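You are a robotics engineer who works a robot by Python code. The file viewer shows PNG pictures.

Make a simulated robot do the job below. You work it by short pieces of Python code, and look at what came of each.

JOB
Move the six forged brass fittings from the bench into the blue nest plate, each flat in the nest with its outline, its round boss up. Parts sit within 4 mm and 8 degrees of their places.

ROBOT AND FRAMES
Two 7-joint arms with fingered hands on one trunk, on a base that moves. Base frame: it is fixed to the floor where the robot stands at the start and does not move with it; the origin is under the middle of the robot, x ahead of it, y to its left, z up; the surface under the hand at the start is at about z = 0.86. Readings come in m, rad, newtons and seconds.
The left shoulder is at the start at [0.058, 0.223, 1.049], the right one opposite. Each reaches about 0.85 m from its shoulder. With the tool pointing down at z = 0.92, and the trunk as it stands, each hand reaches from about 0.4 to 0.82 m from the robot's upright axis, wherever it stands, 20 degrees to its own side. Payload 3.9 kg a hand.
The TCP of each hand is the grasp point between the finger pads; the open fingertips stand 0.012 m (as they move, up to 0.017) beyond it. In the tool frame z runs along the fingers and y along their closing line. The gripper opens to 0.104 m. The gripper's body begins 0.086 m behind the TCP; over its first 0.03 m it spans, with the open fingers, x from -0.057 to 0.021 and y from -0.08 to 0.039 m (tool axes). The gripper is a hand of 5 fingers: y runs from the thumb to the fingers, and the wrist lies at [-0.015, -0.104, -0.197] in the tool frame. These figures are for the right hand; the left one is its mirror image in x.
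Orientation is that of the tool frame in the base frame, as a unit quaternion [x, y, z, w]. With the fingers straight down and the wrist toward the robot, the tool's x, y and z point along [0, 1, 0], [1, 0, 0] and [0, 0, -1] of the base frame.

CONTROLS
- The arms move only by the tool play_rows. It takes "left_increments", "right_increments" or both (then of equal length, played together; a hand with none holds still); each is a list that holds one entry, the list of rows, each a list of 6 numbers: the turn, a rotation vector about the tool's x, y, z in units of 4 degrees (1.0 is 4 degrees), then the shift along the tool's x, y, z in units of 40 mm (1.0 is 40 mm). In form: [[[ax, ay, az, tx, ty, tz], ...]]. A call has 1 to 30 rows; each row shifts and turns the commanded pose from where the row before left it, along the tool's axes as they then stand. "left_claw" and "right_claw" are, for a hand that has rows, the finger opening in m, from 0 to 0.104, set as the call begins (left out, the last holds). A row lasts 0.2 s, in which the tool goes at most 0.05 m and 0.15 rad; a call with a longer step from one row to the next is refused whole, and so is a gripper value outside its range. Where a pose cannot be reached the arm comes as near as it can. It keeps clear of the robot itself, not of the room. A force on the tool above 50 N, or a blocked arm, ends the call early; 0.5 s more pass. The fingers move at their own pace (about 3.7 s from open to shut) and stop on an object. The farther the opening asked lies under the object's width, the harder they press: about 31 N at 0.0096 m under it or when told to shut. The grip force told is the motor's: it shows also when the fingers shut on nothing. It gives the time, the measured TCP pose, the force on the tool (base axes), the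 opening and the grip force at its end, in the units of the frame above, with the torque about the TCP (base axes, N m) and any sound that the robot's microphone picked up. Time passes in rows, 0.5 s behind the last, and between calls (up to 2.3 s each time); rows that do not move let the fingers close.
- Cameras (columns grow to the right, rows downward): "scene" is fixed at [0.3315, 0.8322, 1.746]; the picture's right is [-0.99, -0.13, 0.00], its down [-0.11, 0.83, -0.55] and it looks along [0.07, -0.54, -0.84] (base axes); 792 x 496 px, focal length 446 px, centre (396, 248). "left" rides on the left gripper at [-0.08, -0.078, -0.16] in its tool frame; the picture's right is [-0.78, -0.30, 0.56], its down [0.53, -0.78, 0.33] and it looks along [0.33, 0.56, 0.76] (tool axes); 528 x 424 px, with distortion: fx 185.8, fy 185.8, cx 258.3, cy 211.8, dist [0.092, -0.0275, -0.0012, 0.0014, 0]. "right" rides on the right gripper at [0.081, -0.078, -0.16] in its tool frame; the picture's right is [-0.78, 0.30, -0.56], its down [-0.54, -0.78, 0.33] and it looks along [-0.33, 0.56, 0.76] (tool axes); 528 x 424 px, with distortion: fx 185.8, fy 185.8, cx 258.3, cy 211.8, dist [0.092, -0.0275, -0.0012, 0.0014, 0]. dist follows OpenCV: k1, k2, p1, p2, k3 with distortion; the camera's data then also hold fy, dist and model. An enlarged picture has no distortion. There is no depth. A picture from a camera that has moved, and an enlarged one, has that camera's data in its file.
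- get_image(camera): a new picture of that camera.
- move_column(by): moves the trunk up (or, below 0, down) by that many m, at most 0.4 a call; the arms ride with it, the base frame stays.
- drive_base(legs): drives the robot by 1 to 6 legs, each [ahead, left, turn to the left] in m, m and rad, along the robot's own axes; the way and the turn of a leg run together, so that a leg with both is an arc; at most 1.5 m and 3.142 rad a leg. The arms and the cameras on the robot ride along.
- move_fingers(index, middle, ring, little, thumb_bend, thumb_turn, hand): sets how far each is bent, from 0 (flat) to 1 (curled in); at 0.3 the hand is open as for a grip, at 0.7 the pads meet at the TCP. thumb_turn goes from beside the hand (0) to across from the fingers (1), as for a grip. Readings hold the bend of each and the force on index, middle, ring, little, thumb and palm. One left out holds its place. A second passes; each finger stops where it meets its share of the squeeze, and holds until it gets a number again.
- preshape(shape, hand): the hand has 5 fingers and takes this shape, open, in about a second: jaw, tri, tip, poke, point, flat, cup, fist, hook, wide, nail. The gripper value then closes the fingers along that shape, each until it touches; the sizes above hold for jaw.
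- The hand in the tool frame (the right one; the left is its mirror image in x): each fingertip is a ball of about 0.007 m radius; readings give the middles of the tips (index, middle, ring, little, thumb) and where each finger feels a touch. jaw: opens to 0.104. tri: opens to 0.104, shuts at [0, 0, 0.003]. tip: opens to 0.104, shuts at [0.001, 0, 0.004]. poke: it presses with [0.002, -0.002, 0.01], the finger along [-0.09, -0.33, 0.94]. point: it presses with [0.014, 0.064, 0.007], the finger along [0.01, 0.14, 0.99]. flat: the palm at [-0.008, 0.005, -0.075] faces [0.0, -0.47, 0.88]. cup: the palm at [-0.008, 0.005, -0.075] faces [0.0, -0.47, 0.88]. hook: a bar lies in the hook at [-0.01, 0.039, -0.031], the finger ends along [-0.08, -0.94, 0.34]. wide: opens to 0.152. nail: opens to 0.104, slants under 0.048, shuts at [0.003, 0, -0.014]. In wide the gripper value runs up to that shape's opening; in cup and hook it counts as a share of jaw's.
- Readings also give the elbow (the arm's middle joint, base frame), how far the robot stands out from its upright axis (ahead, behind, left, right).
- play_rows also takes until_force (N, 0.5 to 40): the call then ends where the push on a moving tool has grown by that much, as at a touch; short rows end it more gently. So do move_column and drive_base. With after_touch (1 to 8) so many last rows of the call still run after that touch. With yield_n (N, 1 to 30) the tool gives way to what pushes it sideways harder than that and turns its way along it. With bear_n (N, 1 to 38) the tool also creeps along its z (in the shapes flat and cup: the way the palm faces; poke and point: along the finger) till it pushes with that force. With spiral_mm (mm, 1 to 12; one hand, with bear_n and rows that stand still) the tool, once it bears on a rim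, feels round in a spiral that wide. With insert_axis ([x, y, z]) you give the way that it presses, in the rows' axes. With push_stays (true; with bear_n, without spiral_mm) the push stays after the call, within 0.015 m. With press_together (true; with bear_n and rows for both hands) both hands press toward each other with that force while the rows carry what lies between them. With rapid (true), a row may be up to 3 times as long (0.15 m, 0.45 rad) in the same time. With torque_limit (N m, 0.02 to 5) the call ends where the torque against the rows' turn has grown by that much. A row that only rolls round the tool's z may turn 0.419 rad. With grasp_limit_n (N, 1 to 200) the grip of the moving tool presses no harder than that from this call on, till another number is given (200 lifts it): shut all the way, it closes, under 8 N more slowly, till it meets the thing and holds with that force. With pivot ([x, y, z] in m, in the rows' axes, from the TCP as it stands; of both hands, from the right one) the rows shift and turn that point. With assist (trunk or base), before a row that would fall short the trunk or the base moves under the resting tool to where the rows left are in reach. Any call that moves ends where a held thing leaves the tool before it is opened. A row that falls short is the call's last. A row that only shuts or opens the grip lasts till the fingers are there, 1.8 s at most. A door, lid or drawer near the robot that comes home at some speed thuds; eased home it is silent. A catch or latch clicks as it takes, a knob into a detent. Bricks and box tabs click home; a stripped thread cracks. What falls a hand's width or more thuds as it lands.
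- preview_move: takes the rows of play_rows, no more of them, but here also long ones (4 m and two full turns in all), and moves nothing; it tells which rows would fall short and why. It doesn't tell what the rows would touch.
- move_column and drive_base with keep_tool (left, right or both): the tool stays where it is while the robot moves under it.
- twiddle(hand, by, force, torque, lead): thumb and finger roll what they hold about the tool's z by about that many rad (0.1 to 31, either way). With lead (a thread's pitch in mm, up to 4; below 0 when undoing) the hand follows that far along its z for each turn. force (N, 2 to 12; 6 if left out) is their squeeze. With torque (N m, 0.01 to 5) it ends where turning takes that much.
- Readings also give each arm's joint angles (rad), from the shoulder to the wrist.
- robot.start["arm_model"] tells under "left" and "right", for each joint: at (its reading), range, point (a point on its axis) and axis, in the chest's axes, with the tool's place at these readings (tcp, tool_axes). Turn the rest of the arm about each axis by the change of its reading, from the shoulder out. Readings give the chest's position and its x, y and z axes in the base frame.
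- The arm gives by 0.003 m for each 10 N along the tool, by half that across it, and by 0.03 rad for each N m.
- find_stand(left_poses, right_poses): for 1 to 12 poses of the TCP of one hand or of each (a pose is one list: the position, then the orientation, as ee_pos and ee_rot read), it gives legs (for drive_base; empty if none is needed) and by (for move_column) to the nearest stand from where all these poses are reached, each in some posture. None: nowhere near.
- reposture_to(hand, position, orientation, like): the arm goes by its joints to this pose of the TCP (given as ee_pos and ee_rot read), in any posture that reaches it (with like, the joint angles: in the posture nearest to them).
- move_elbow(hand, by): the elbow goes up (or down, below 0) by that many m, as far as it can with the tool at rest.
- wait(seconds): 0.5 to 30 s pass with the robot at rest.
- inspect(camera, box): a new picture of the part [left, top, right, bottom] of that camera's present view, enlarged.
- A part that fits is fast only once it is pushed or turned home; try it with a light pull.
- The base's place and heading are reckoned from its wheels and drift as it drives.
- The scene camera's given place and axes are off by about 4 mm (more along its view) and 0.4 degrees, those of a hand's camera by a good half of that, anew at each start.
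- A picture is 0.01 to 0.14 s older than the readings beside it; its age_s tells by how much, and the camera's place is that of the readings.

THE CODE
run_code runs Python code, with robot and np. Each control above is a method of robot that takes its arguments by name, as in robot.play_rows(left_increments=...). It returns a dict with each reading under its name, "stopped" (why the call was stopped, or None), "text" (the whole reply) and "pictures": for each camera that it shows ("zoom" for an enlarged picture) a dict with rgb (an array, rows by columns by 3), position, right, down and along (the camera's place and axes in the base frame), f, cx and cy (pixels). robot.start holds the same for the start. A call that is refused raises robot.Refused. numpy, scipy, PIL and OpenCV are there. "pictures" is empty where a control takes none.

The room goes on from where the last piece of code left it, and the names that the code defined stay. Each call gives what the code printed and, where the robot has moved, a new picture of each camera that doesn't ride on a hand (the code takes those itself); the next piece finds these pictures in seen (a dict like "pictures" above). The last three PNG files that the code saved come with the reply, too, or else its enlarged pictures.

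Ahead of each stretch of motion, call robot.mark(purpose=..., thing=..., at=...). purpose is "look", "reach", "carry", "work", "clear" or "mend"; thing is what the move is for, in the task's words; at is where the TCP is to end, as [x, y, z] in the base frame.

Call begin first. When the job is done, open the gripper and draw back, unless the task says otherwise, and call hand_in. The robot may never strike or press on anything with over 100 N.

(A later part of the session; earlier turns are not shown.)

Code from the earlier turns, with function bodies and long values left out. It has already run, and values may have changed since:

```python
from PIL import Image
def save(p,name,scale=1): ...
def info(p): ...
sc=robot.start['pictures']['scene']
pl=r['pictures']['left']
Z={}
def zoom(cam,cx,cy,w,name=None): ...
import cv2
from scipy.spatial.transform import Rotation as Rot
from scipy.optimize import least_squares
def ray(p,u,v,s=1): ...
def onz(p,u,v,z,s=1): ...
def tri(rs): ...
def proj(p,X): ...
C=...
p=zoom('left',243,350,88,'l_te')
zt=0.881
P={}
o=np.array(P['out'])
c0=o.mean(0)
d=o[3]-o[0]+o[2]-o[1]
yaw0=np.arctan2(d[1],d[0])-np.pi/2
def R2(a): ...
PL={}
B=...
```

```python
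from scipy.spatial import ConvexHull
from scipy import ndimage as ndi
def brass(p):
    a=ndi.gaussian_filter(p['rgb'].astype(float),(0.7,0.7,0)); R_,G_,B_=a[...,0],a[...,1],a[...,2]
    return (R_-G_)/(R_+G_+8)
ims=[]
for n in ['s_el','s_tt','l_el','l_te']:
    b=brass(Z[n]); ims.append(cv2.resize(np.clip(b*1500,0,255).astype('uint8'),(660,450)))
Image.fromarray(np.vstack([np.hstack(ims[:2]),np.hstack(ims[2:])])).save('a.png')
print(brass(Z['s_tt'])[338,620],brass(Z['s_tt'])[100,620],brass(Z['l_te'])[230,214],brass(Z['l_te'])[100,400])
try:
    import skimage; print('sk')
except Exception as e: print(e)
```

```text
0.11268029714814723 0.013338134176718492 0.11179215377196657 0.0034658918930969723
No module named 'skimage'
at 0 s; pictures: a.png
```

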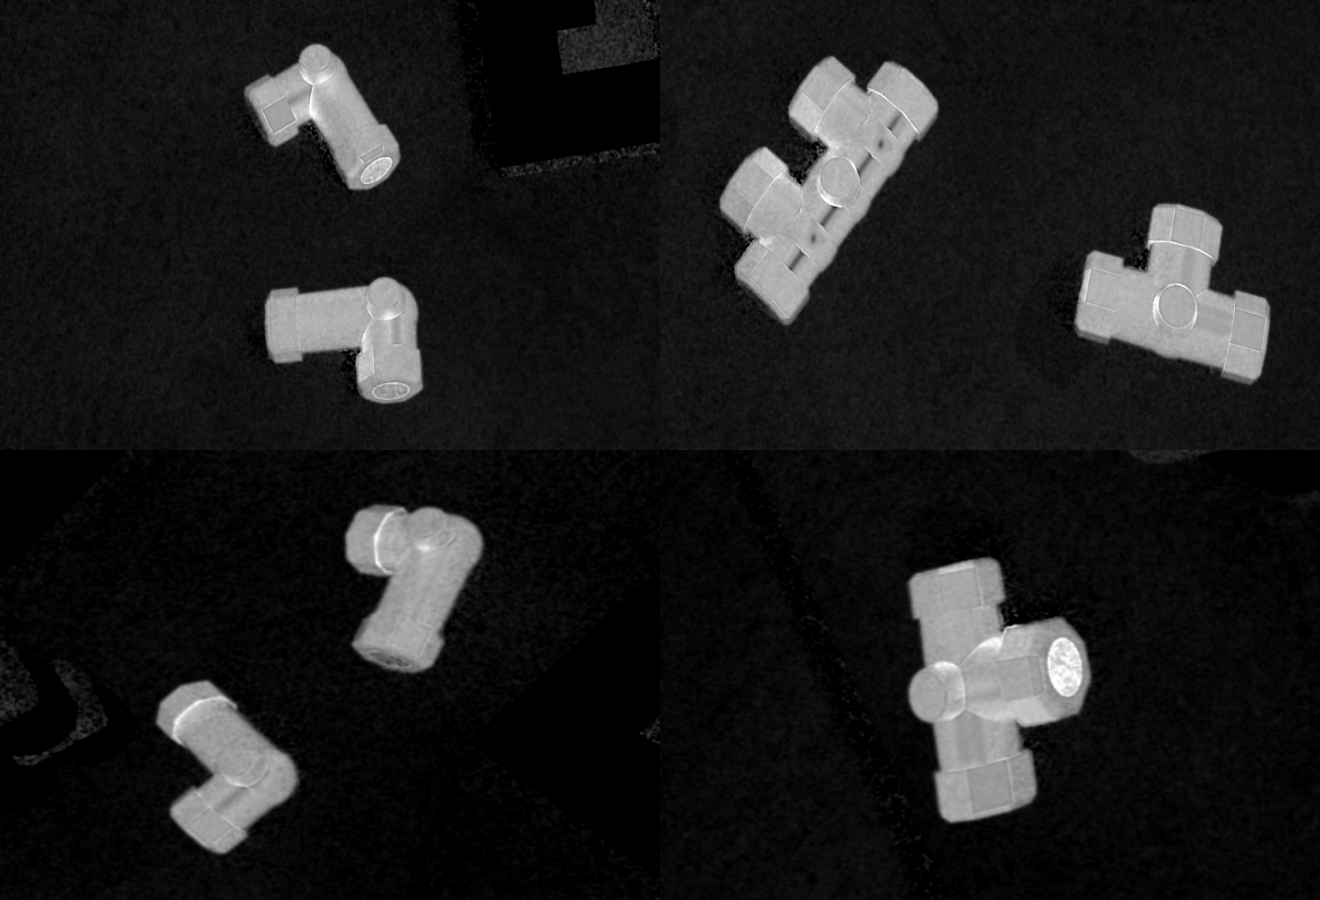

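```python
D0=dict(W=12.0,Ln=12.0,ch=2.0,rt=10.0,rs=10.8,rb=7.5,rb2=6.8,hb=17.0,Lst=33.0,Lb=31.0,Ll=49.0,Lm=45.0,Ltb=33.0)
def arms(kind,D):
    if kind=='st': return [((0,0),0,D['Lst']),((0,0),180,D['Lst'])]
    if kind=='te': return [((0,0),0,D['Lst']),((0,0),180,D['Lst']),((0,0),90,D['Ltb'])]
    if kind=='cr': return [((0,0),a,D['Lb']) for a in (0,90,180,270)]
    if kind=='mf': return [((0,0),0,D['Lm']),((0,0),180,D['Lm']),((20,0),90,D['Lb']),((-20,0),90,D['Lb'])]
    if kind=='eA': return [((0,0),0,D['Ll']),((0,0),-90,D['Lb'])]
    if kind=='eB': return [((0,0),0,D['Ll']),((0,0),90,D['Lb'])]
_i=np.arange(400)+0.5; _ph=np.arccos(1-2*_i/400); _th=np.pi*(1+5**.5)*_i
SPH=np.c_[np.cos(_th)*np.sin(_ph),np.sin(_th)*np.sin(_ph),np.cos(_ph)]*1.004
a8=np.radians(22.5+45*np.arange(8)); a24=np.linspace(0,2*np.pi,32,endpoint=False)
def prims(kind,D):
    out=[];cs=set()
    for c,a,L in arms(kind,D):
        a=np.radians(a);u=np.array([np.cos(a),np.sin(a),0]);v=np.array([-u[1],u[0],0]);w=np.array([0,0,1.]);c3=np.array([*c,0.])
        ring=lambda s,r,an:c3+s*u+r*(np.outer(np.cos(an),v)+np.outer(np.sin(an),w))
        k=1/np.cos(np.pi/8)
        out.append(np.vstack([ring(L-D['Ln'],D['W']*k,a8),ring(L-D['ch'],D['W']*k,a8),ring(L,(D['W']-D['ch'])*k,a8)]))
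        out.append(np.vstack([ring(0,D['rt'],a24),ring(L-5,D['rt'],a24)]))
        cs.add(c)
    for c in cs: out.append(SPH*D['rs']+[*c,0])
    out.append(np.vstack([np.c_[r*np.cos(a24),r*np.sin(a24),np.full(32,h)] for r,h in((D['rb'],6),(D['rb2'],D['hb']))]))
    return [q/1000 for q in out]
def sdist(p,prs,Rm,t,pts):
    best=np.full(len(pts),1e9)
    for q in prs:
        uv=proj(p,q@Rm.T+t); E=ConvexHull(uv).equations
        best=np.minimum(best,(pts@E[:,:2].T+E[:,2]).max(1))
    return best
def contour(p,X,n=250,thr=0.06,up=3):
    b=cv2.resize(brass(p),None,fx=up,fy=up,interpolation=cv2.INTER_LINEAR)
    m=cv2.morphologyEx((b>thr).astype('uint8'),cv2.MORPH_OPEN,cv2.getStructuringElement(cv2.MORPH_ELLIPSE,(9,9)))
    cs,_=cv2.findContours(m,cv2.RETR_EXTERNAL,cv2.CHAIN_APPROX_NONE)
    uv=proj(p,X)[0]*up
    c=max(cs,key=lambda c:cv2.pointPolygonTest(c,(float(uv[0]),float(uv[1])),True))[:,0,:]
    c=(c+0.5)/up
    return c[np.linspace(0,len(c)-1,n).astype(int)]
def Rz(a): return Rot.from_euler('z',a).as_matrix()
def draw(p,prs,Rm,t,s=2,im=None,col=(255,0,0)):
    if im is None: im=cv2.resize(p['rgb'].astype('uint8'),None,fx=s,fy=s,interpolation=cv2.INTER_CUBIC)
    m=np.zeros(im.shape[:2],'uint8')
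    for q in prs:
        uv=proj(p,q@Rm.T+t)*s-0.5; cv2.fillConvexPoly(m,np.round(uv[ConvexHull(uv).vertices]*16).astype('int32'),1,shift=4)
    cs,_=cv2.findContours(m,cv2.RETR_LIST,cv2.CHAIN_APPROX_NONE); cv2.drawContours(im,cs,-1,col,1); return im
PP={'eA':[0.5495,0.3653,np.radians(120)],'eB':[0.4978,0.4642,np.radians(8)],'cr':[0.3044,0.5017,np.radians(28)],'te':[0.2494,0.6632,np.radians(178)],'st':[0.622,0.131,np.radians(70)],'mf':[0.3785,0.6369,np.radians(-120)]}
OB=[('eA','s_el'),('eA','l_el'),('eB','s_el'),('eB','l_el'),('cr','s_cr'),('cr','l_cr'),('te','s_tt'),('te','l_te'),('st','s_st'),('st','l_n2'),('st','r_n1'),('mf','s_tt')]
CT={}
for k,n in OB:
    CT[k,n]=contour(Z[n],[*PP[k][:2],0.872]); prs=prims(k,D0)
    r=least_squares(lambda x:sdist(Z[n],prs,Rz(x[2]),np.array([x[0],x[1],0.872]),CT[k,n]),PP[k],loss='soft_l1',x_scale=[.001,.001,.02])
    print(k,n,r.x[:2],np.degrees(r.x[2]),np.median(abs(r.fun)),np.median(r.fun))
```

```text
eA s_el [0.5488 0.3658] 130.77097811268922 2.18340859759752 2.18340859759752
eA l_el [0.5456 0.3662] 131.6849172572451 2.4084756527935696 2.329089211516134
eB s_el [0.4995 0.4644] 13.232396773745787 3.162887839160504 3.162887839160504
eB l_el [0.4951 0.4652] 13.225139862471373 2.414296871983236 2.414296871983236
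cr s_cr [0.3052 0.5005] 28.304164287767776 2.6373094055329602 2.5672633761679293
cr l_cr [0.3029 0.5031] 26.351421604746132 3.761674192615601 1.1264559315272216
te s_tt [0.2509 0.6624] 173.6439420835259 3.4071676279145606 3.4071676279145606
te l_te [0.2472 0.6644] 173.02341708184653 3.6011896336601836 3.6011896336601836
st s_st [0.6236 0.1335] 71.12593982855756 2.654909148890802 2.654909148890802
st l_n2 [0.6179 0.1327] 72.49776935093051 1.0629257201537428 1.0629257201537428
st r_n1 [0.6169 0.1316] 71.97599561027376 1.352969474044997 1.352969474044997
mf s_tt [0.3778 0.6366] -121.12234695315864 3.2425032125796633 3.2425032125796633
at 0 s; pictures: none, as the robot has not moved
```

```python
G0=dict(h=14.0,a35=35.0,a33=33.1,a51=51.2,a47=47.0,atb=35.0,
 stx=50.9,sty=-124.9,tex=60.6,tey=0.1,e1x=40.6,e1y=135.2,crx=-49.8,cry=115.0,mfx=-59.4,mfy=1.8,e2x=-61.5,e2y=-135.2,ox=105.3,oy=180.0)
def polys(G):
    h=G['h'];o={}
    a=G['a35'];b=G['a33'];l=G['a51'];m=G['a47'];tb=G['atb']
    o['st']=np.array([(a,-h),(-a,-h),(-a,h),(a,h)])+[G['stx'],G['sty']]
    o['te']=np.array([(h,-a),(-h,-a),(-h,-h),(-tb,-h),(-tb,h),(-h,h),(-h,a),(h,a)])+[G['tex'],G['tey']]
    o['e1']=np.array([(h,-l),(-h,-l),(-h,h),(b,h),(b,-h),(h,-h)])+[G['e1x'],G['e1y']]
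    o['cr']=np.array([(b,-h),(h,-h),(h,-b),(-h,-b),(-h,-h),(-b,-h),(-b,h),(-h,h),(-h,b),(h,b),(h,h),(b,h)])+[G['crx'],G['cry']]
    o['mf']=np.array([(h,-m),(-h,-m),(-h,m),(h,m),(h,20+h),(b,20+h),(b,20-h),(h,20-h),(h,-20+h),(b,-20+h),(b,-20-h),(h,-20-h)])+[G['mfx'],G['mfy']]
    o['e2']=np.array([(b,h),(b,-h),(-h,-h),(-h,l),(h,l),(h,h)])+[G['e2x'],G['e2y']]
    o['out']=np.array([(1,-1),(1,1),(-1,1),(-1,-1)])*[G['ox'],G['oy']]
    return {k:v/1000 for k,v in o.items()}
def pl2w(q,pp): return np.c_[q@R2(pp[2]).T+pp[:2],np.full(len(q),pp[3])]
def findedges(p,G,pp,rng=6,step=0.003,pc=None):
    pc=pc or p
    a=ndi.gaussian_filter(p['rgb'].astype(float),(0.6,0.6,0)); H,W=a.shape[:2]; out=[]
    ss=np.arange(-rng-3,rng+3.01,0.25)
    for k,q in polys(G).items():
        X=pl2w(q,pp)
        for i in range(len(q)):
            A,B_=X[i],X[(i+1)%len(q)];L=np.linalg.norm(B_-A)
            if min((A-pc['position'])@pc['along'],(B_-pc['position'])@pc['along'])<0.03: continue
            e=(B_-A)/L; nb=np.array([-e[1],e[0],0])  # toward the blue top
            for s in np.arange(0.003,L-0.0029,step*(3 if k=='out' else 1)):
                u0,u1,u2=proj(pc,[A+e*s,A+e*(s+.001),A+e*s+nb*.001]); t=(u1-u0)/np.linalg.norm(u1-u0); n=np.array([-t[1],t[0]]); n*=np.sign(n@(u2-u0))
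                if not(rng+4<u0[0]<W-rng-4 and rng+4<u0[1]<H-rng-4): continue
                xy=u0+np.outer(ss,n)-0.5
                c=np.stack([ndi.map_coordinates(a[...,j],[xy[:,1],xy[:,0]],order=1) for j in range(3)],1)
                top=c[-6:].mean(0)
                if top[2]<top[0]*1.3: continue
                d=np.linalg.norm(c-top,axis=1); idx=np.where(d>12)[0]
                if not len(idx): continue
                j=idx[-1]
                if j<12 or j>len(ss)-10: continue
                lev=d[max(j-9,0):j+1].max()/2
                if lev<9: continue
                jj=np.where(d>lev)[0][-1]
                if jj>=len(ss)-1: continue
                s0=ss[jj]+0.25*(d[jj]-lev)/(d[jj]-d[jj+1])
                out.append((k,i,*(u0+s0*n)))
    return out
def edgeres(pc,G,pp,E):
    Q={k:proj(pc,pl2w(q,pp)) for k,q in polys(G).items()}
    A=np.array([Q[k][i] for k,i,u,v in E]);B_=np.array([Q[k][(i+1)%len(Q[k])] for k,i,u,v in E]);U=np.array([e[2:] for e in E])
    t=B_-A;t/=np.linalg.norm(t,axis=1)[:,None]; return t[:,0]*(U-A)[:,1]-t[:,1]*(U-A)[:,0]
def corr(p,c):
    M=np.c_[p['right'],p['down'],p['along']]; U,_,V=np.linalg.svd(M); M=U@V
    M2=M@Rot.from_rotvec(c[3:]).as_matrix(); q=dict(p); q['position']=p['position']+M@c[:3]; q['right'],q['down'],q['along']=M2.T; return q
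pp0=np.array([c0[0],c0[1],yaw0,0.881])
PE={}
for n in ['s_n1','s_n2','l_n1','l_n2','r_n1']:
    pp=pp0+([0.0025,0.002,0,0] if n[0]=='s' else 0)
    for rng in (12,5,3):
        E=findedges(Z[n],G0,pp,rng)
        r=least_squares(lambda x:edgeres(Z[n],G0,x,E),pp,loss='cauchy',x_scale=[.001,.001,.005,.001]); pp=r.x
    PE[n]=E; print(n,len(E),pp,np.median(abs(r.fun)))
```

```text
s_n1 280 [0.4154 0.1895 0.2974 0.8788] 0.5901519571753335
s_n2 174 [0.4152 0.1904 0.2957 0.8801] 0.2660440739363876
l_n1 367 [0.4099 0.1918 0.2914 0.8811] 0.20502662099873703
l_n2 233 [0.4097 0.1919 0.292  0.8813] 0.2939987387793508
r_n1 372 [0.4082 0.1906 0.289  0.8822] 0.2680452478210996
at 0 s; pictures: none, as the robot has not moved
```

```python
import time
Dk=list(D0);Gk=[k for k in G0];Pk=list(PP)
def unpack(x):
    i=0;cams={}
    for c in 'slr': cams[c]=x[i:i+6]*1e-3;i+=6
    pp=pp0+x[i:i+4]*1e-3;i+=4
    za=0.872+x[i]*1e-3;i+=1
    G={k:G0[k]+x[i+j] for j,k in enumerate(Gk)};i+=len(Gk)
    D={k:D0[k]+x[i+j] for j,k in enumerate(Dk)};i+=len(Dk)
    Q={k:np.array(PP[k])+x[i+3*j:i+3*j+3]*[1e-3,1e-3,.02] for j,k in enumerate(Pk)};i+=18
    return cams,pp,za,G,D,Q,x[i:i+2]
PP['eA'][2]=np.radians(131);PP['eB'][2]=np.radians(13);PP['te'][2]=np.radians(173.3)
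def res(x):
    cams,pp,za,G,D,Q,bias=unpack(x);R_=[]
    for n,E in PE.items(): R_.append(edgeres(corr(Z[n],cams[n[0]]),G,pp,E)*0.7)
    for (k,n),c in CT.items(): R_.append((sdist(corr(Z[n],cams[n[0]]),prims(k,D),Rz(Q[k][2]),np.array([*Q[k][:2],za]),c[::2])-bias[0 if n[0]=='s' else 1])*0.6)
    R_=np.concatenate(R_); R_=np.sign(R_)*np.sqrt(0.25*np.log1p(R_**2/0.25))
    pri=np.r_[x[:6]/[4,4,6,7,7,7],x[6:12]/[2.2,2.2,3,4,4,4],x[12:18]/[2.2,2.2,3,4,4,4],x[23:23+len(Gk)+len(Dk)]/3,bias/0.1]
    return np.r_[R_,pri]
t=time.time(); r=least_squares(res,np.zeros(23+len(Gk)+len(Dk)+20),diff_step=None,max_nfev=25); print(time.time()-t,r.cost)
CAM,pp,za,G,D,Q,bias=unpack(r.x); xB=r.x
print(CAM,pp,np.degrees(pp[2]),za,bias);print({k:round(v,1) for k,v in G.items()});print({k:round(v,1) for k,v in D.items()})
for k in Q: print(k,Q[k][:2],np.degrees(Q[k][2]))
for j,n in enumerate(['s_tt','l_el']):
    im=None
    for k,m in OB:
        if m==n: im=draw(corr(Z[n],CAM[n[0]]),prims(k,D),Rz(Q[k][2]),np.array([*Q[k][:2],za]),2,im)
    Image.fromarray(im).save('ab'[j]+'.png')
```

```text
34.842533349990845 113.5870062984553
{'s': array([ 0.0015,  0.0022, -0.0018,  0.0022,  0.0036,  0.0045]), 'l': array([ 0.0004, -0.    , -0.0009,  0.0021,  0.0009,  0.0008]), 'r': array([ 0.0004, -0.0006,  0.001 ,  0.0016, -0.0002, -0.0017])} [0.4099 0.1906 0.2914 0.8817] 16.693994361151525 0.8729905675604903 [ 0.0729 -0.0879]
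{'h': np.float64(14.2), 'a35': np.float64(35.2), 'a33': np.float64(33.2), 'a51': np.float64(51.2), 'a47': np.float64(47.2), 'atb': np.float64(35.2), 'stx': np.float64(50.0), 'sty': np.float64(-125.2), 'tex': np.float64(60.1), 'tey': np.float64(-0.1), 'e1x': np.float64(40.0), 'e1y': np.float64(135.1), 'crx': np.float64(-50.1), 'cry': np.float64(115.1), 'mfx': np.float64(-60.0), 'mfy': np.float64(2.0), 'e2x': np.float64(-60.1), 'e2y': np.float64(-135.1), 'ox': np.float64(105.1), 'oy': np.float64(180.2)}
{'W': np.float64(12.8), 'Ln': np.float64(12.8), 'ch': np.float64(1.9), 'rt': np.float64(11.4), 'rs': np.float64(12.6), 'rb': np.float64(7.2), 'rb2': np.float64(7.4), 'hb': np.float64(17.5), 'Lst': np.float64(33.8), 'Lb': np.float64(31.7), 'Ll': np.float64(49.8), 'Lm': np.float64(45.6), 'Ltb': np.float64(33.8)}
eA [0.5452 0.3652] 131.39279673371328
eB [0.4954 0.4635] 13.35474062565157
cr [0.3019 0.5014] 27.708709191266887
te [0.2479 0.6635] 173.13021397112763
st [0.6177 0.1314] 71.92714130958252
mf [0.3748 0.6375] -121.63643960024619
at 0 s; pictures: a.png, b.png
```

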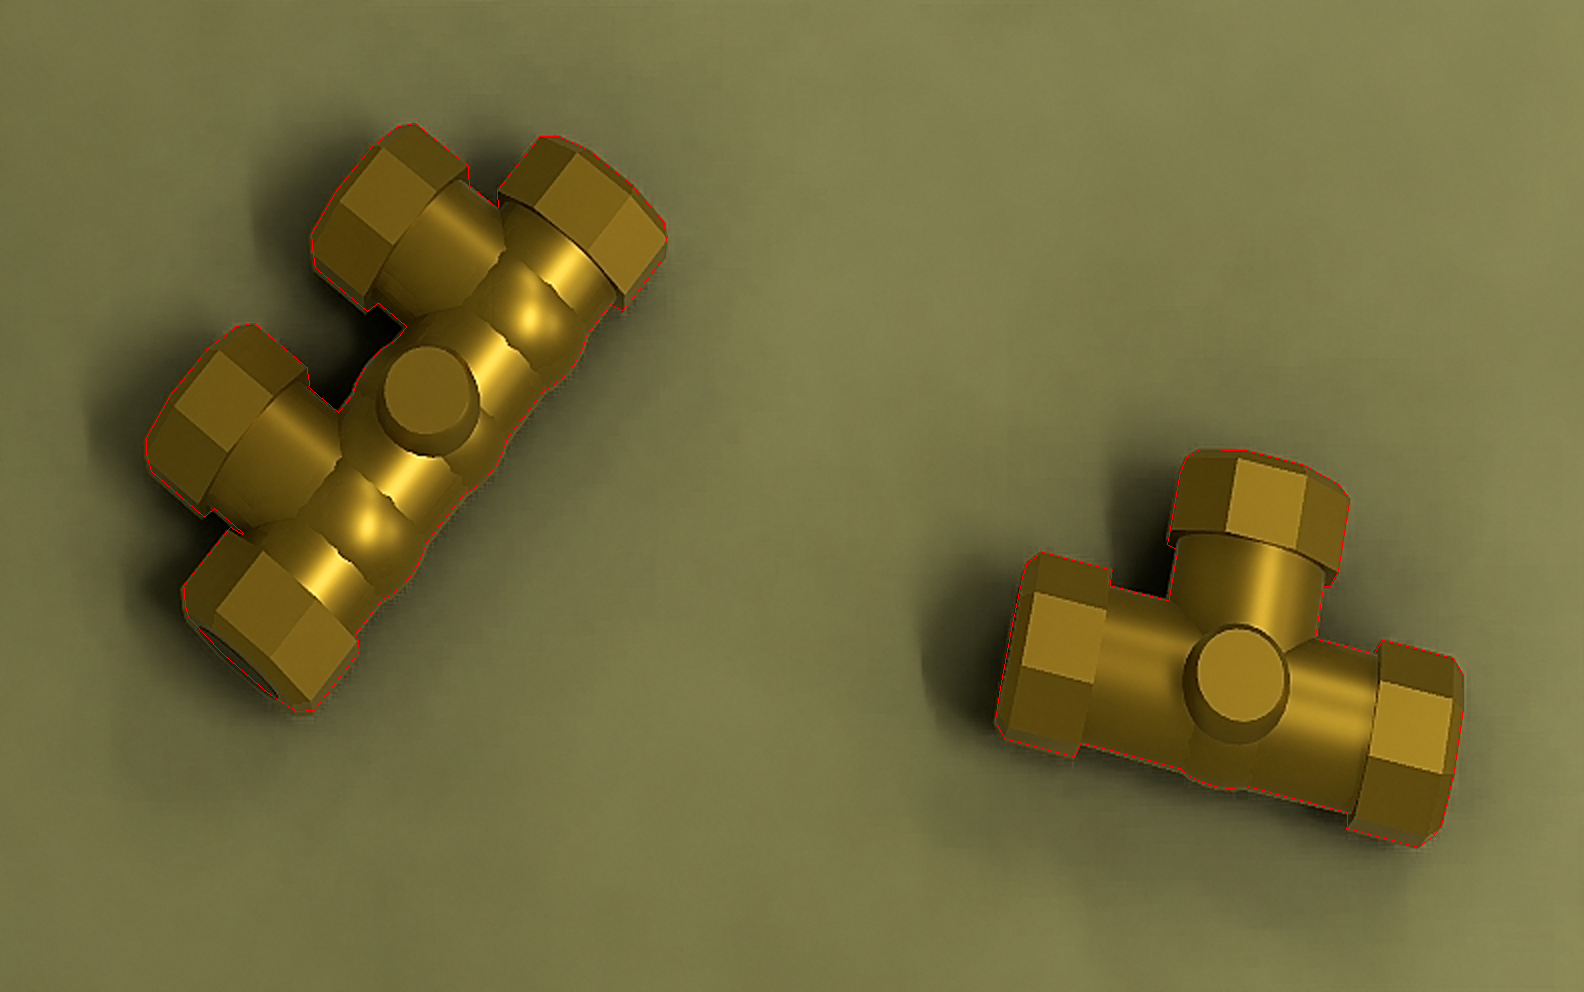

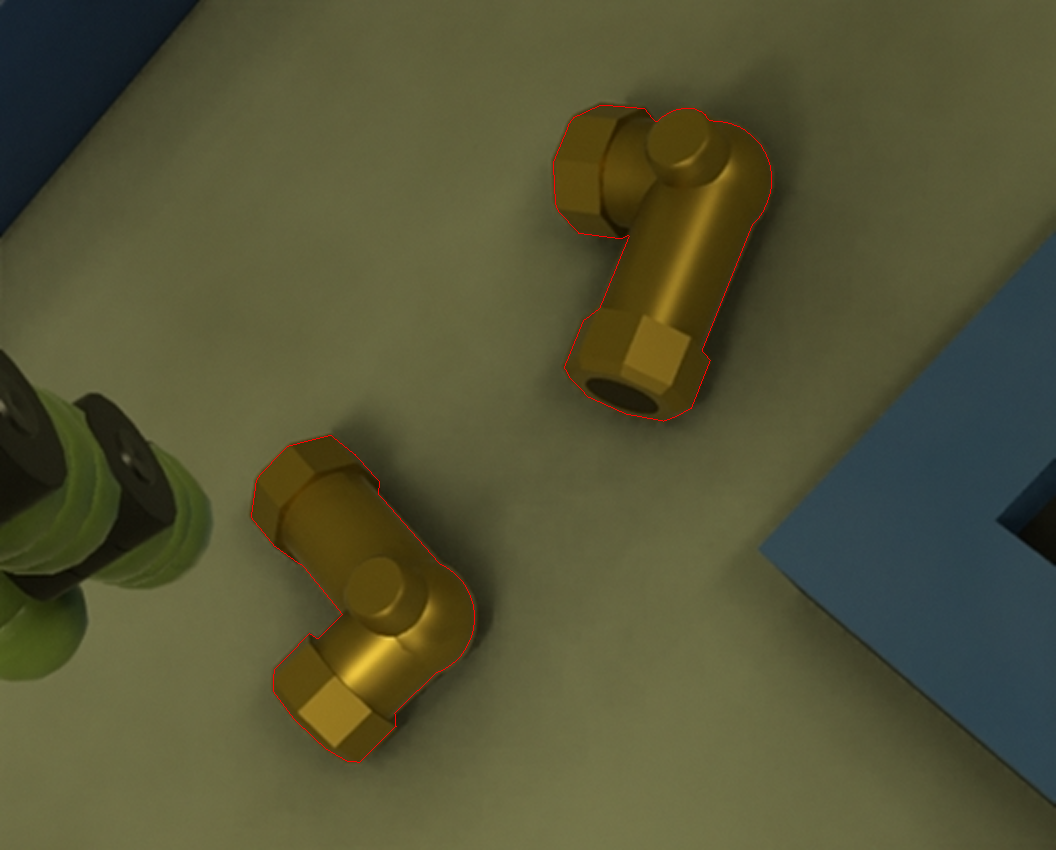

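```python
for n in ['s_n1','l_n2']:
    pc=corr(Z[n],CAM[n[0]]); X=pl2w(polys(G)['st'],pp); m=(X[0]+X[1])/2
    zs=np.arange(-2,16,1.0); uv=proj(pc,[m-[0,0,z/1000] for z in zs])-0.5
    a=Z[n]['rgb'].astype(float); print([(z,int(b)) for z,b in zip(zs.tolist(),ndi.map_coordinates(a[...,2],[uv[:,1],uv[:,0]],order=1))])
AM=robot.start['arm_model']
def fk(side,q,cp,cR):
    m=AM[side];Rm=np.eye(3);t=np.zeros(3);pts=[];axs=[]
    for i in range(7):
        p=np.array(m['point'][i]);a=np.array(m['axis'][i]);a=a/np.linalg.norm(a)
        pts.append(cR@(Rm@p+t)+cp);axs.append(cR@Rm@a)
        Ri=cv2.Rodrigues(a*(q[i]-m['at'][i]))[0]
        t=Rm@(p-Ri@p)+t;Rm=Rm@Ri
    return cR@(Rm@np.array(m['tcp'])+t)+cp,cR@Rm@np.array(m['tool_axes']).T,np.array(pts),np.array(axs)
S=robot.start; cp0=np.array(S['chest position']);cR0=np.array(S['chest axes']).T
print(fk('left',S['left_joint angles'],cp0,cR0)[:3])
def Rtool(psi): # psi deg: heading of tool y
    a=np.radians(psi); return np.array([[-np.sin(a),np.cos(a),0],[np.cos(a),np.sin(a),0],[0,0,-1.]]).T
def ik(side,p,Rm,q0,cp,cR,n=60):
    lo,hi=np.array(AM[side]['range']).T;q=np.array(q0,float)
    for it in range(n):
        x,Rx,pts,axs=fk(side,q,cp,cR); e=np.r_[p-x,0.3*Rot.from_matrix(Rm@Rx.T).as_rotvec()]
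        J=np.vstack([np.cross(axs,x-pts).T,0.3*axs.T]); Jp=J.T@np.linalg.inv(J@J.T+1e-4*np.eye(6))
        u=(2*q-lo-hi)/(hi-lo); dq=Jp@e+(np.eye(7)-Jp@J)@(-0.3*u**5)*(it<n-5)
        dq*=min(1,0.3/np.abs(dq).max()); q=np.clip(q+dq,lo+.02,hi-.02)
    return q,np.linalg.norm(e),min((q-lo).min(),(hi-q).min()),pts
PK={'st':'st','te':'te','eB':'e1','eA':'e2','cr':'cr','mf':'mf'}
def pocket(k,pp_=None): return pl2w(np.array([[G[PK[k]+'x'],G[PK[k]+'y']]])/1000,pp if pp_ is None else pp_)[0]
for dz in (0,0.12,0.2):
  print('dz',dz)
  for nm,X in [(k,np.r_[Q[k][:2],0.882]) for k in Q]+[('P'+k,pocket(k)+[0,0,.012]) for k in Q]:
    out={}
    for seq in (range(0,136,15),range(0,-136,-15)):
        q=S['left_joint angles']
        for psi in seq:
            q,e,mg,pts=ik('left',X,Rtool(psi),q,cp0+[0,0,dz],cR0,30); out[psi]='%4.1f'%mg if e<0.002 else '   -'
    print('%4s'%nm,X[:2],''.join(out[k] for k in sorted(out)))
print(' '*20,''.join('%4d'%k for k in sorted(out)))
```

```text
[(-2.0, 79), (-1.0, 81), (0.0, 50), (1.0, 35), (2.0, 36), (3.0, 34), (4.0, 33), (5.0, 31), (6.0, 30), (7.0, 29), (8.0, 28), (9.0, 27), (10.0, 20), (11.0, 13), (12.0, 13), (13.0, 13), (14.0, 13), (15.0, 15)]
[(-2.0, 85), (-1.0, 86), (0.0, 62), (1.0, 38), (2.0, 39), (3.0, 37), (4.0, 34), (5.0, 35), (6.0, 34), (7.0, 33), (8.0, 33), (9.0, 29), (10.0, 21), (11.0, 15), (12.0, 14), (13.0, 15), (14.0, 15), (15.0, 16)]
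(array([0.3151, 0.4206, 1.0993]), array([[ 0.0003,  1.    , -0.0005],
       [ 1.    , -0.0004,  0.001 ],
       [ 0.001 , -0.0005, -1.    ]]), array([[ 0.0578,  0.1543,  1.0483],
       [ 0.0578,  0.2239,  1.0484],
       [ 0.0207,  0.3096,  1.079 ],
       [-0.0502,  0.5118,  1.163 ],
       [ 0.0338,  0.4986,  1.2135],
       [ 0.2108,  0.4353,  1.2967],
       [ 0.2439,  0.4354,  1.2527]]))
dz 0
  eA [0.5452 0.3652]    -   - 0.0 0.1 0.2 0.3 0.4 0.5 0.5 0.5 0.4 0.4 0.3 0.2 0.1 0.1   -   -   -
  eB [0.4954 0.4635]    -   - 0.1 0.2 0.4 0.5 0.6 0.8 0.8 0.7 0.6 0.6 0.4 0.3 0.2 0.1 0.1 0.0 0.0
  cr [0.3019 0.5014]    - 0.0 0.2 0.3 0.5 0.6 0.6 0.5 0.4 0.3 0.2 0.2 0.1 0.1 0.1 0.2 0.3 0.3 0.2
  te [0.2479 0.6635]    -   -   -   - 0.1 0.3 0.4 0.6 0.5 0.4 0.4 0.3 0.3 0.4 0.4 0.5 0.5 0.5 0.4
  st [0.6177 0.1314]    -   -   -   -   - 0.0 0.0   -   -   -   -   -   -   -   -   -   -   -   -
  mf [0.3748 0.6375]    -   -   -   - 0.1 0.3 0.5 0.7 0.8 0.7 0.7 0.7 0.7 0.7 0.6 0.4 0.1   -   -
 PeA [0.3911 0.0439]    - 0.0 0.1 0.1 0.1 0.1 0.1   -   -   -   -   -   -   -   -   -   -   -   -
 PeB [0.4094 0.3314]  0.2 0.2 0.3 0.4 0.6 0.5 0.4 0.3 0.2 0.2 0.1 0.1 0.1 0.1 0.1 0.1 0.1   -   -
 Pcr [0.3288 0.2864]  0.3 0.3 0.4 0.4 0.3 0.2 0.1   -   -   -   -   -   -   -   - 0.1   -   -   -
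 Pte [0.4674 0.2078]  0.1 0.2 0.2 0.3 0.4 0.5 0.4 0.4 0.3 0.3 0.2 0.1 0.1   -   -   -   -   -   -
 Pst [0.4938 0.085 ]    -   - 0.0 0.1 0.1 0.1 0.1 0.1 0.0   -   -   -   -   -   -   -   -   -   -
 Pmf [0.3518 0.1752]  0.3 0.4 0.4 0.3 0.2 0.1   -   -   -   -   -   -   -   -   -   -   -   -   -
dz 0.12
  eA [0.5452 0.3652]  0.1 0.2 0.3 0.5 0.6 0.7 0.9 0.9 0.8 0.7 0.7 0.6 0.5 0.3 0.3 0.2 0.2 0.2 0.1
  eB [0.4954 0.4635]  0.1 0.1 0.2 0.4 0.5 0.7 0.9 1.0 0.8 0.7 0.7 0.6 0.6 0.5 0.3 0.2 0.2 0.2 0.1
  cr [0.3019 0.5014]  0.2 0.3 0.5 0.6 0.6 0.6 0.6 0.6 0.5 0.4 0.3 0.2 0.2 0.2 0.2 0.2 0.2 0.1 0.0
  te [0.2479 0.6635]  0.0 0.1 0.2 0.3 0.4 0.5 0.6 0.6 0.5 0.4 0.4 0.4 0.5 0.5 0.5 0.6 0.6 0.6 0.5
  st [0.6177 0.1314]    -   -   -   -   -   -   -   -   -   -   -   -   -   -   -   -   -   -   -
  mf [0.3748 0.6375]    -   -   - 0.1 0.3 0.5 0.4 0.5 0.6 0.8 0.7 0.7 0.7 0.7 0.7 0.6 0.4 0.2 0.2
 PeA [0.3911 0.0439]    -   -   - 0.0   -   -   -   -   -   -   -   -   -   -   -   -   -   -   -
 PeB [0.4094 0.3314]  0.3 0.4 0.5 0.6 0.6 0.5 0.4 0.3 0.3 0.2 0.1 0.1 0.2 0.2 0.1 0.1 0.1   -   -
 Pcr [0.3288 0.2864]  0.4 0.5 0.5 0.4 0.3 0.2 0.1 0.0   -   -   -   -   -   - 0.0   -   -   -   -
 Pte [0.4674 0.2078]  0.0 0.1 0.1 0.2 0.2 0.1 0.2 0.3 0.3 0.2 0.1 0.1   -   -   -   -   -   -   -
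 Pst [0.4938 0.085 ]    -   -   -   - 0.0 0.0 0.0   -   -   -   -   -   -   -   -   -   -   -   -
 Pmf [0.3518 0.1752]  0.5 0.5 0.4 0.3 0.2 0.1 0.0   -   -   -   -   - 0.1 0.1   -   -   -   -   -
dz 0.2
  eA [0.5452 0.3652]  0.1 0.2 0.4 0.5 0.7 0.8 1.0 1.0 0.9 0.8 0.8 0.7 0.5 0.4 0.3 0.2 0.2 0.2 0.2
  eB [0.4954 0.4635]  0.1 0.2 0.3 0.4 0.6 0.7 1.0 1.1 0.9 0.8 0.8 0.7 0.7 0.6 0.4 0.3 0.2 0.2 0.2
  cr [0.3019 0.5014]  0.4 0.4 0.6 0.9 0.8 0.7 0.6 0.6 0.6 0.5 0.4 0.3 0.3 0.3 0.3 0.4 0.3 0.2 0.1
  te [0.2479 0.6635]    - 0.2 0.2 0.3 0.2 0.1 0.1 0.2 0.3 0.4 0.5 0.6 0.6 0.7 0.7 0.7 0.7 0.6 0.5
  st [0.6177 0.1314]    -   -   -   -   -   -   -   -   -   -   -   -   -   -   -   -   -   -   -
  mf [0.3748 0.6375]    -   -   -   - 0.3 0.5 0.5 0.2 0.3 0.6 0.9 0.9 0.8 0.8 0.8 0.7 0.5 0.4 0.3
 PeA [0.3911 0.0439]    -   -   -   -   -   -   -   -   -   -   -   -   -   -   -   -   -   -   -
 PeB [0.4094 0.3314]  0.4 0.5 0.6 0.8 0.7 0.6 0.5 0.4 0.4 0.3 0.3 0.3 0.3 0.2 0.1 0.1 0.1   -   -
 Pcr [0.3288 0.2864]  0.5 0.6 0.6 0.5 0.4 0.3 0.2 0.1 0.1 0.0   -   - 0.0   -   -   -   -   -   -
 Pte [0.4674 0.2078]  0.4 0.5 0.7 0.8 0.8 0.7 0.6 0.5 0.4 0.4 0.4 0.3 0.2 0.2 0.1 0.2   -   -   -
 Pst [0.4938 0.085 ]    -   -   -   -   -   -   -   -   -   -   -   -   -   -   -   -   -   -   -
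 Pmf [0.3518 0.1752]  0.6 0.6 0.5 0.4 0.3 0.2 0.2 0.1 0.1 0.1 0.1   - 0.1 0.1 0.1   -   -   -   -
                     -135-120-105 -90 -75 -60 -45 -30 -15   0  15  30  45  60  75  90 105 120 135
at 0 s; pictures: none, as the robot has not moved
```

```python
def bright(p,name,s=1,g=0.6):
    q=dict(p);q['rgb']=(255*(p['rgb']/255.)**g);save(q,name,s)
bright(zoom('scene',540,330,300),'a.png',1.5)
bright(zoom('right',190,330,230),'b.png',2)
bright(zoom('left',430,345,190),'c.png',2)
scc=corr(sc,CAM['s'])
def w2p(X): return (np.array(X)[:2]-pp[:2])@R2(pp[2])
for uv in [(455,150),(558,448),(249,176),(247,490)]: X=onz(scc,*uv,0.860);print(X,w2p(X))
print(w2p([0,0]))
```

```text
[ 0.2776 -0.0883  0.86  ] [-0.2068 -0.2291]
[0.0512 0.6561 0.86  ] [-0.2098  0.549 ]
[0.8172 0.0762 0.86  ] [ 0.3573 -0.2265]
[0.5977 0.7922 0.86  ] [0.3527 0.5223]
[-0.4473 -0.0648]
at 0 s; pictures: a.png, b.png, c.png
```

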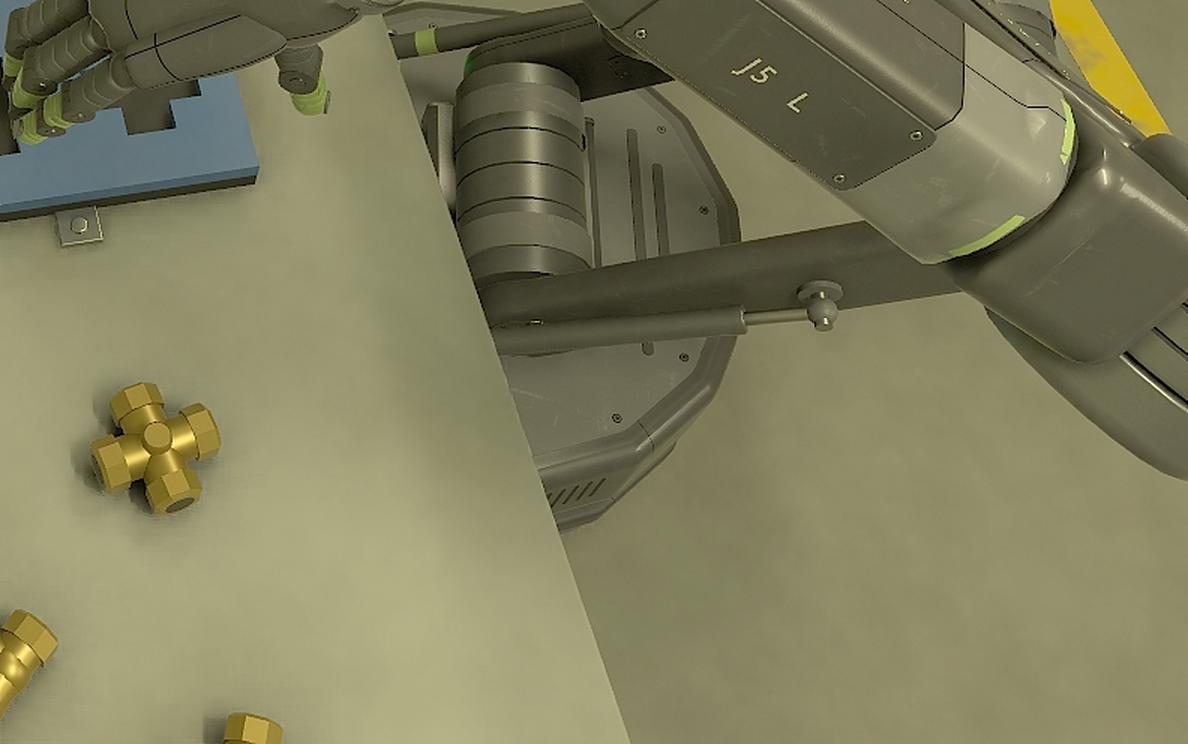

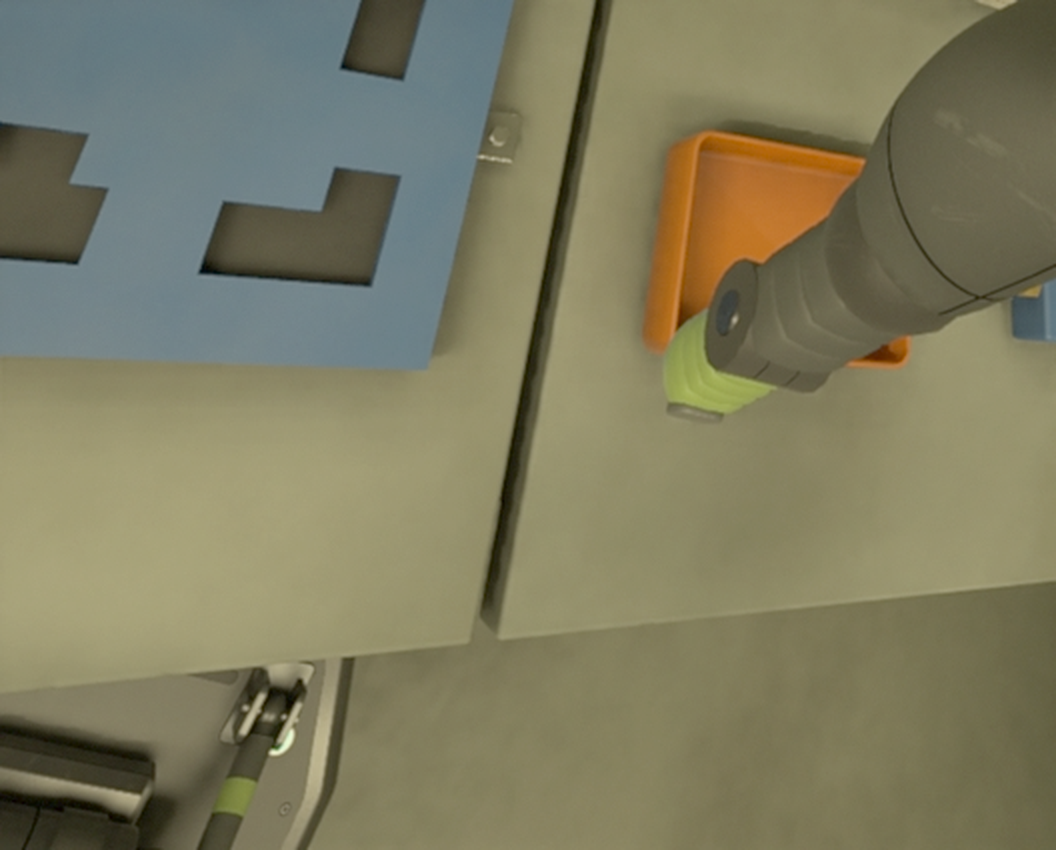

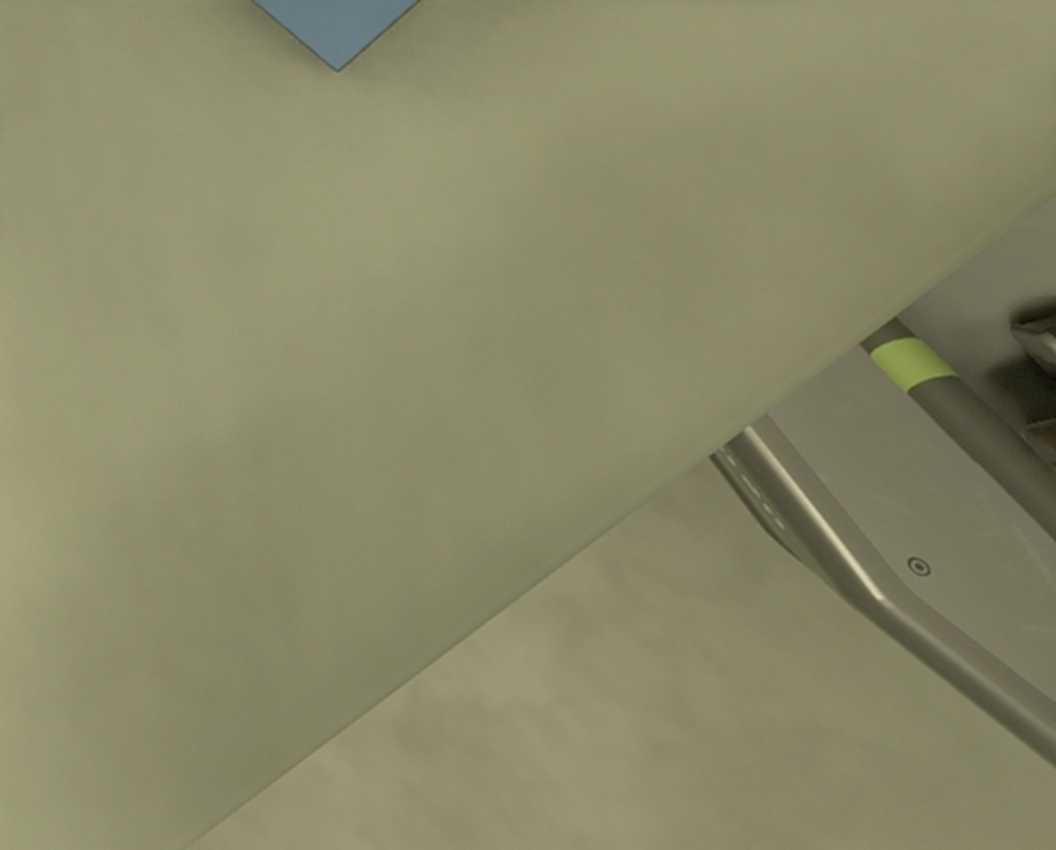

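```python
def bfk(q,cp,cR,side='left'):
    m=AM[side];N=len(q);Rm=np.tile(cR,(N,1,1));t=np.tile(cp,(N,1)).astype(float);pts=[];axs=[]
    for i in range(7):
        p=np.array(m['point'][i]);a=np.array(m['axis'][i]);a=a/np.linalg.norm(a)
        pts.append(Rm@p+t);axs.append(Rm@a)
        K=np.array([[0,-a[2],a[1]],[a[2],0,-a[0]],[-a[1],a[0],0]]);th=(q[:,i]-m['at'][i])[:,None,None]
        Ri=np.eye(3)+np.sin(th)*K+(1-np.cos(th))*(K@K)
        t=np.einsum('nij,nj->ni',Rm,p-Ri@p)+t;Rm=Rm@Ri
    return Rm@np.array(m['tcp'])+t,Rm@np.array(m['tool_axes']).T,np.stack(pts,1),np.stack(axs,1)
def bik(p,Rm,q,cp,cR,n=60,side='left'):
    lo,hi=np.array(AM[side]['range']).T;q=q.copy()
    for it in range(n):
        x,Rx,pts,axs=bfk(q,cp,cR,side); dR=Rm@Rx.transpose(0,2,1)
        w=0.5*np.stack([dR[:,2,1]-dR[:,1,2],dR[:,0,2]-dR[:,2,0],dR[:,1,0]-dR[:,0,1]],1); s=np.linalg.norm(w,axis=1)+1e-12; w*=(np.arctan2(s,(np.trace(dR,axis1=1,axis2=2)-1)/2)/s)[:,None]
        e=np.c_[p-x,0.3*w]; J=np.concatenate([np.cross(axs,x[:,None]-pts),0.3*axs],2).transpose(0,2,1)
        g=0.5*(np.exp(-(q-lo)/0.2)-np.exp(-(hi-q)/0.2))*(it<n-6)
        dq=g+np.einsum('nij,ni->nj',J,np.linalg.solve(J@J.transpose(0,2,1)+2e-4*np.eye(6),(e-np.einsum('nij,nj->ni',J,g))[...,None])[...,0])
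        dq*=np.minimum(1,0.3/np.abs(dq).max(1))[:,None]; q=np.clip(q+dq,lo+.01,hi-.01)
    return q,np.linalg.norm(e,axis=1),np.minimum(q-lo,hi-q).min(1),pts
xs=np.arange(0.0,0.86,0.05);ys=np.arange(-0.2,0.91,0.05);ps=np.arange(-150,151,15);dzs=[0,0.1,0.2]
t=time.time();TB=np.zeros((3,len(xs),len(ys),len(ps)));XX,YY=np.meshgrid(xs,ys,indexing='ij');Pg=np.c_[XX.ravel(),YY.ravel(),np.full(XX.size,0.895)]
for a,dz in enumerate(dzs):
    for seq in (range(10,21),range(9,-1,-1)):
        q=np.tile(S['left_joint angles'],(len(Pg),1))
        for j in seq:
            q,e,mg,pts=bik(Pg,np.tile(Rtool(ps[j]),(len(Pg),1,1)),q,cp0+[0,0,dz],cR0,45)
            mg=np.minimum(mg,(pts[:,3,2]-0.95)*10)
            TB[a,:,:,j]=np.where(e<0.002,mg,-e*10).reshape(XX.shape)
print(time.time()-t)
for a in (0,2):
  for j in (10,):
    print('dz',dzs[a],'psi',ps[j]);print('     '+''.join('%5.2f'%y for y in ys))
    for i in range(4,len(xs)): print('%5.2f'%xs[i]+''.join('%5.1f'%v if v>0 else '    -' for v in TB[a,i,:,j]))
```

```text
4.1315295696258545
dz 0 psi 0
     -0.20-0.15-0.10-0.05-0.00 0.05 0.10 0.15 0.20 0.25 0.30 0.35 0.40 0.45 0.50 0.55 0.60 0.65 0.70 0.75 0.80 0.85 0.90
 0.20    -    -    -    -    -    -    -    -    -    -    -    -    -  0.0  0.1  0.1  0.2  0.3  0.4  0.5  0.6    -    -
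 0.25    -    -    -    -    -    -    -    -    -    -    -    -    -  0.1  0.3  0.3  0.3  0.4  0.5  0.6  0.7    -    -
 0.30    -    -    -    -    -    -    -    -    -    -    -    -  0.0  0.2  0.3  0.4  0.5  0.5  0.6  0.7  0.6    -    -
 0.35    -    -    -    -    -    -    -    -    -    -    -  0.0  0.1  0.3  0.4  0.6  0.6  0.7  0.7  0.8  0.4    -    -
 0.40    -    -    -    -    -    -  0.1  0.1  0.0  0.0  0.1  0.2  0.3  0.4  0.5  0.7  0.7  0.8  0.9  0.8    -    -    -
 0.45    -    -    -    -    -    -  0.1  0.2  0.2  0.2  0.3  0.3  0.4  0.5  0.7  0.8  0.9  0.9  0.8  0.6    -    -    -
 0.50    -    -    -    -    -    -  0.0  0.2  0.3  0.4  0.4  0.5  0.4  0.5  0.7  0.8  0.8  0.7  0.7    -    -    -    -
 0.55    -    -    -    -    -    -    -  0.1  0.2  0.3  0.4  0.5  0.5  0.3  0.3  0.4  0.4  0.5  0.3    -    -    -    -
 0.60    -    -    -    -    -    -    -  0.0  0.1  0.2  0.3  0.4  0.4  0.4  0.5  0.3  0.4  0.4    -    -    -    -    -
 0.65    -    -    -    -    -    -    -    -  0.0  0.1  0.2  0.2  0.3  0.3  0.3  0.2  0.3    -    -    -    -    -    -
 0.70    -    -    -    -    -    -    -    -    -    -  0.1  0.1  0.1  0.1  0.1    -    -    -    -    -    -    -    -
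 0.75    -    -    -    -    -    -    -    -    -    -    -    -    -    -    -    -    -    -    -    -    -    -    -
 0.80    -    -    -    -    -    -    -    -    -    -    -    -    -    -    -    -    -    -    -    -    -    -    -
 0.85    -    -    -    -    -    -    -    -    -    -    -    -    -    -    -    -    -    -    -    -    -    -    -
dz 0.2 psi 0
     -0.20-0.15-0.10-0.05-0.00 0.05 0.10 0.15 0.20 0.25 0.30 0.35 0.40 0.45 0.50 0.55 0.60 0.65 0.70 0.75 0.80 0.85 0.90
 0.20    -    -    -    -  0.0    -    -    -    -    -    -    -  0.1  0.2  0.4  0.4  0.4  0.4  0.4  0.4  0.2    -    -
 0.25    -    -    -    -    -    -    -    -    -    -    -    -  0.1  0.2  0.4  0.5  0.5  0.5  0.4  0.3    -    -    -
 0.30    -    -    -    -    -    -    -    -    -    -    -  0.1  0.2  0.3  0.4  0.6  0.6  0.6  0.4  0.2  0.3    -    -
 0.35    -    -    -    -    -    -  0.1  0.1  0.0  0.0  0.1  0.2  0.3  0.4  0.5  0.7  0.8  0.6  0.4  0.1    -    -    -
 0.40    -    -    -    -    -    -    -  0.2  0.2  0.2  0.2  0.3  0.4  0.5  0.6  0.8  0.9  0.6  0.4  0.5    -    -    -
 0.45    -    -    -    -    -    -    -  0.4  0.3  0.3  0.4  0.4  0.5  0.6  0.8  0.9  1.0  0.7  0.6  0.1    -    -    -
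 0.50    -    -    -    -    -    -    -    -  0.5  0.5  0.5  0.6  0.7  0.8  0.9  1.1  1.1  0.9  0.5    -    -    -    -
 0.55    -    -    -    -    -    -    -    -  0.7  0.7  0.7  0.8  0.9  1.0  1.1  1.2  1.0  0.6    -    -    -    -    -
 0.60    -    -    -    -    -    -    -    -    -  0.8  0.9  0.9  1.0  1.1  1.1  0.9  0.6    -    -    -    -    -    -
 0.65    -    -    -    -    -    -    -    -    -    -  0.9  1.0  1.0  1.0  0.8  0.5    -    -    -    -    -    -    -
 0.70    -    -    -    -    -    -    -    -    -    -    -  0.9  0.8  0.6  0.2    -    -    -    -    -    -    -    -
 0.75    -    -    -    -    -    -    -    -    -    -    -    -    -    -    -    -    -    -    -    -    -    -    -
 0.80    -    -    -    -    -    -    -    -    -    -    -    -    -    -    -    -    -    -    -    -    -    -    -
 0.85    -    -    -    -    -    -    -    -    -    -    -    -    -    -    -    -    -    -    -    -    -    -    -
at 0 s; pictures: none, as the robot has not moved
```

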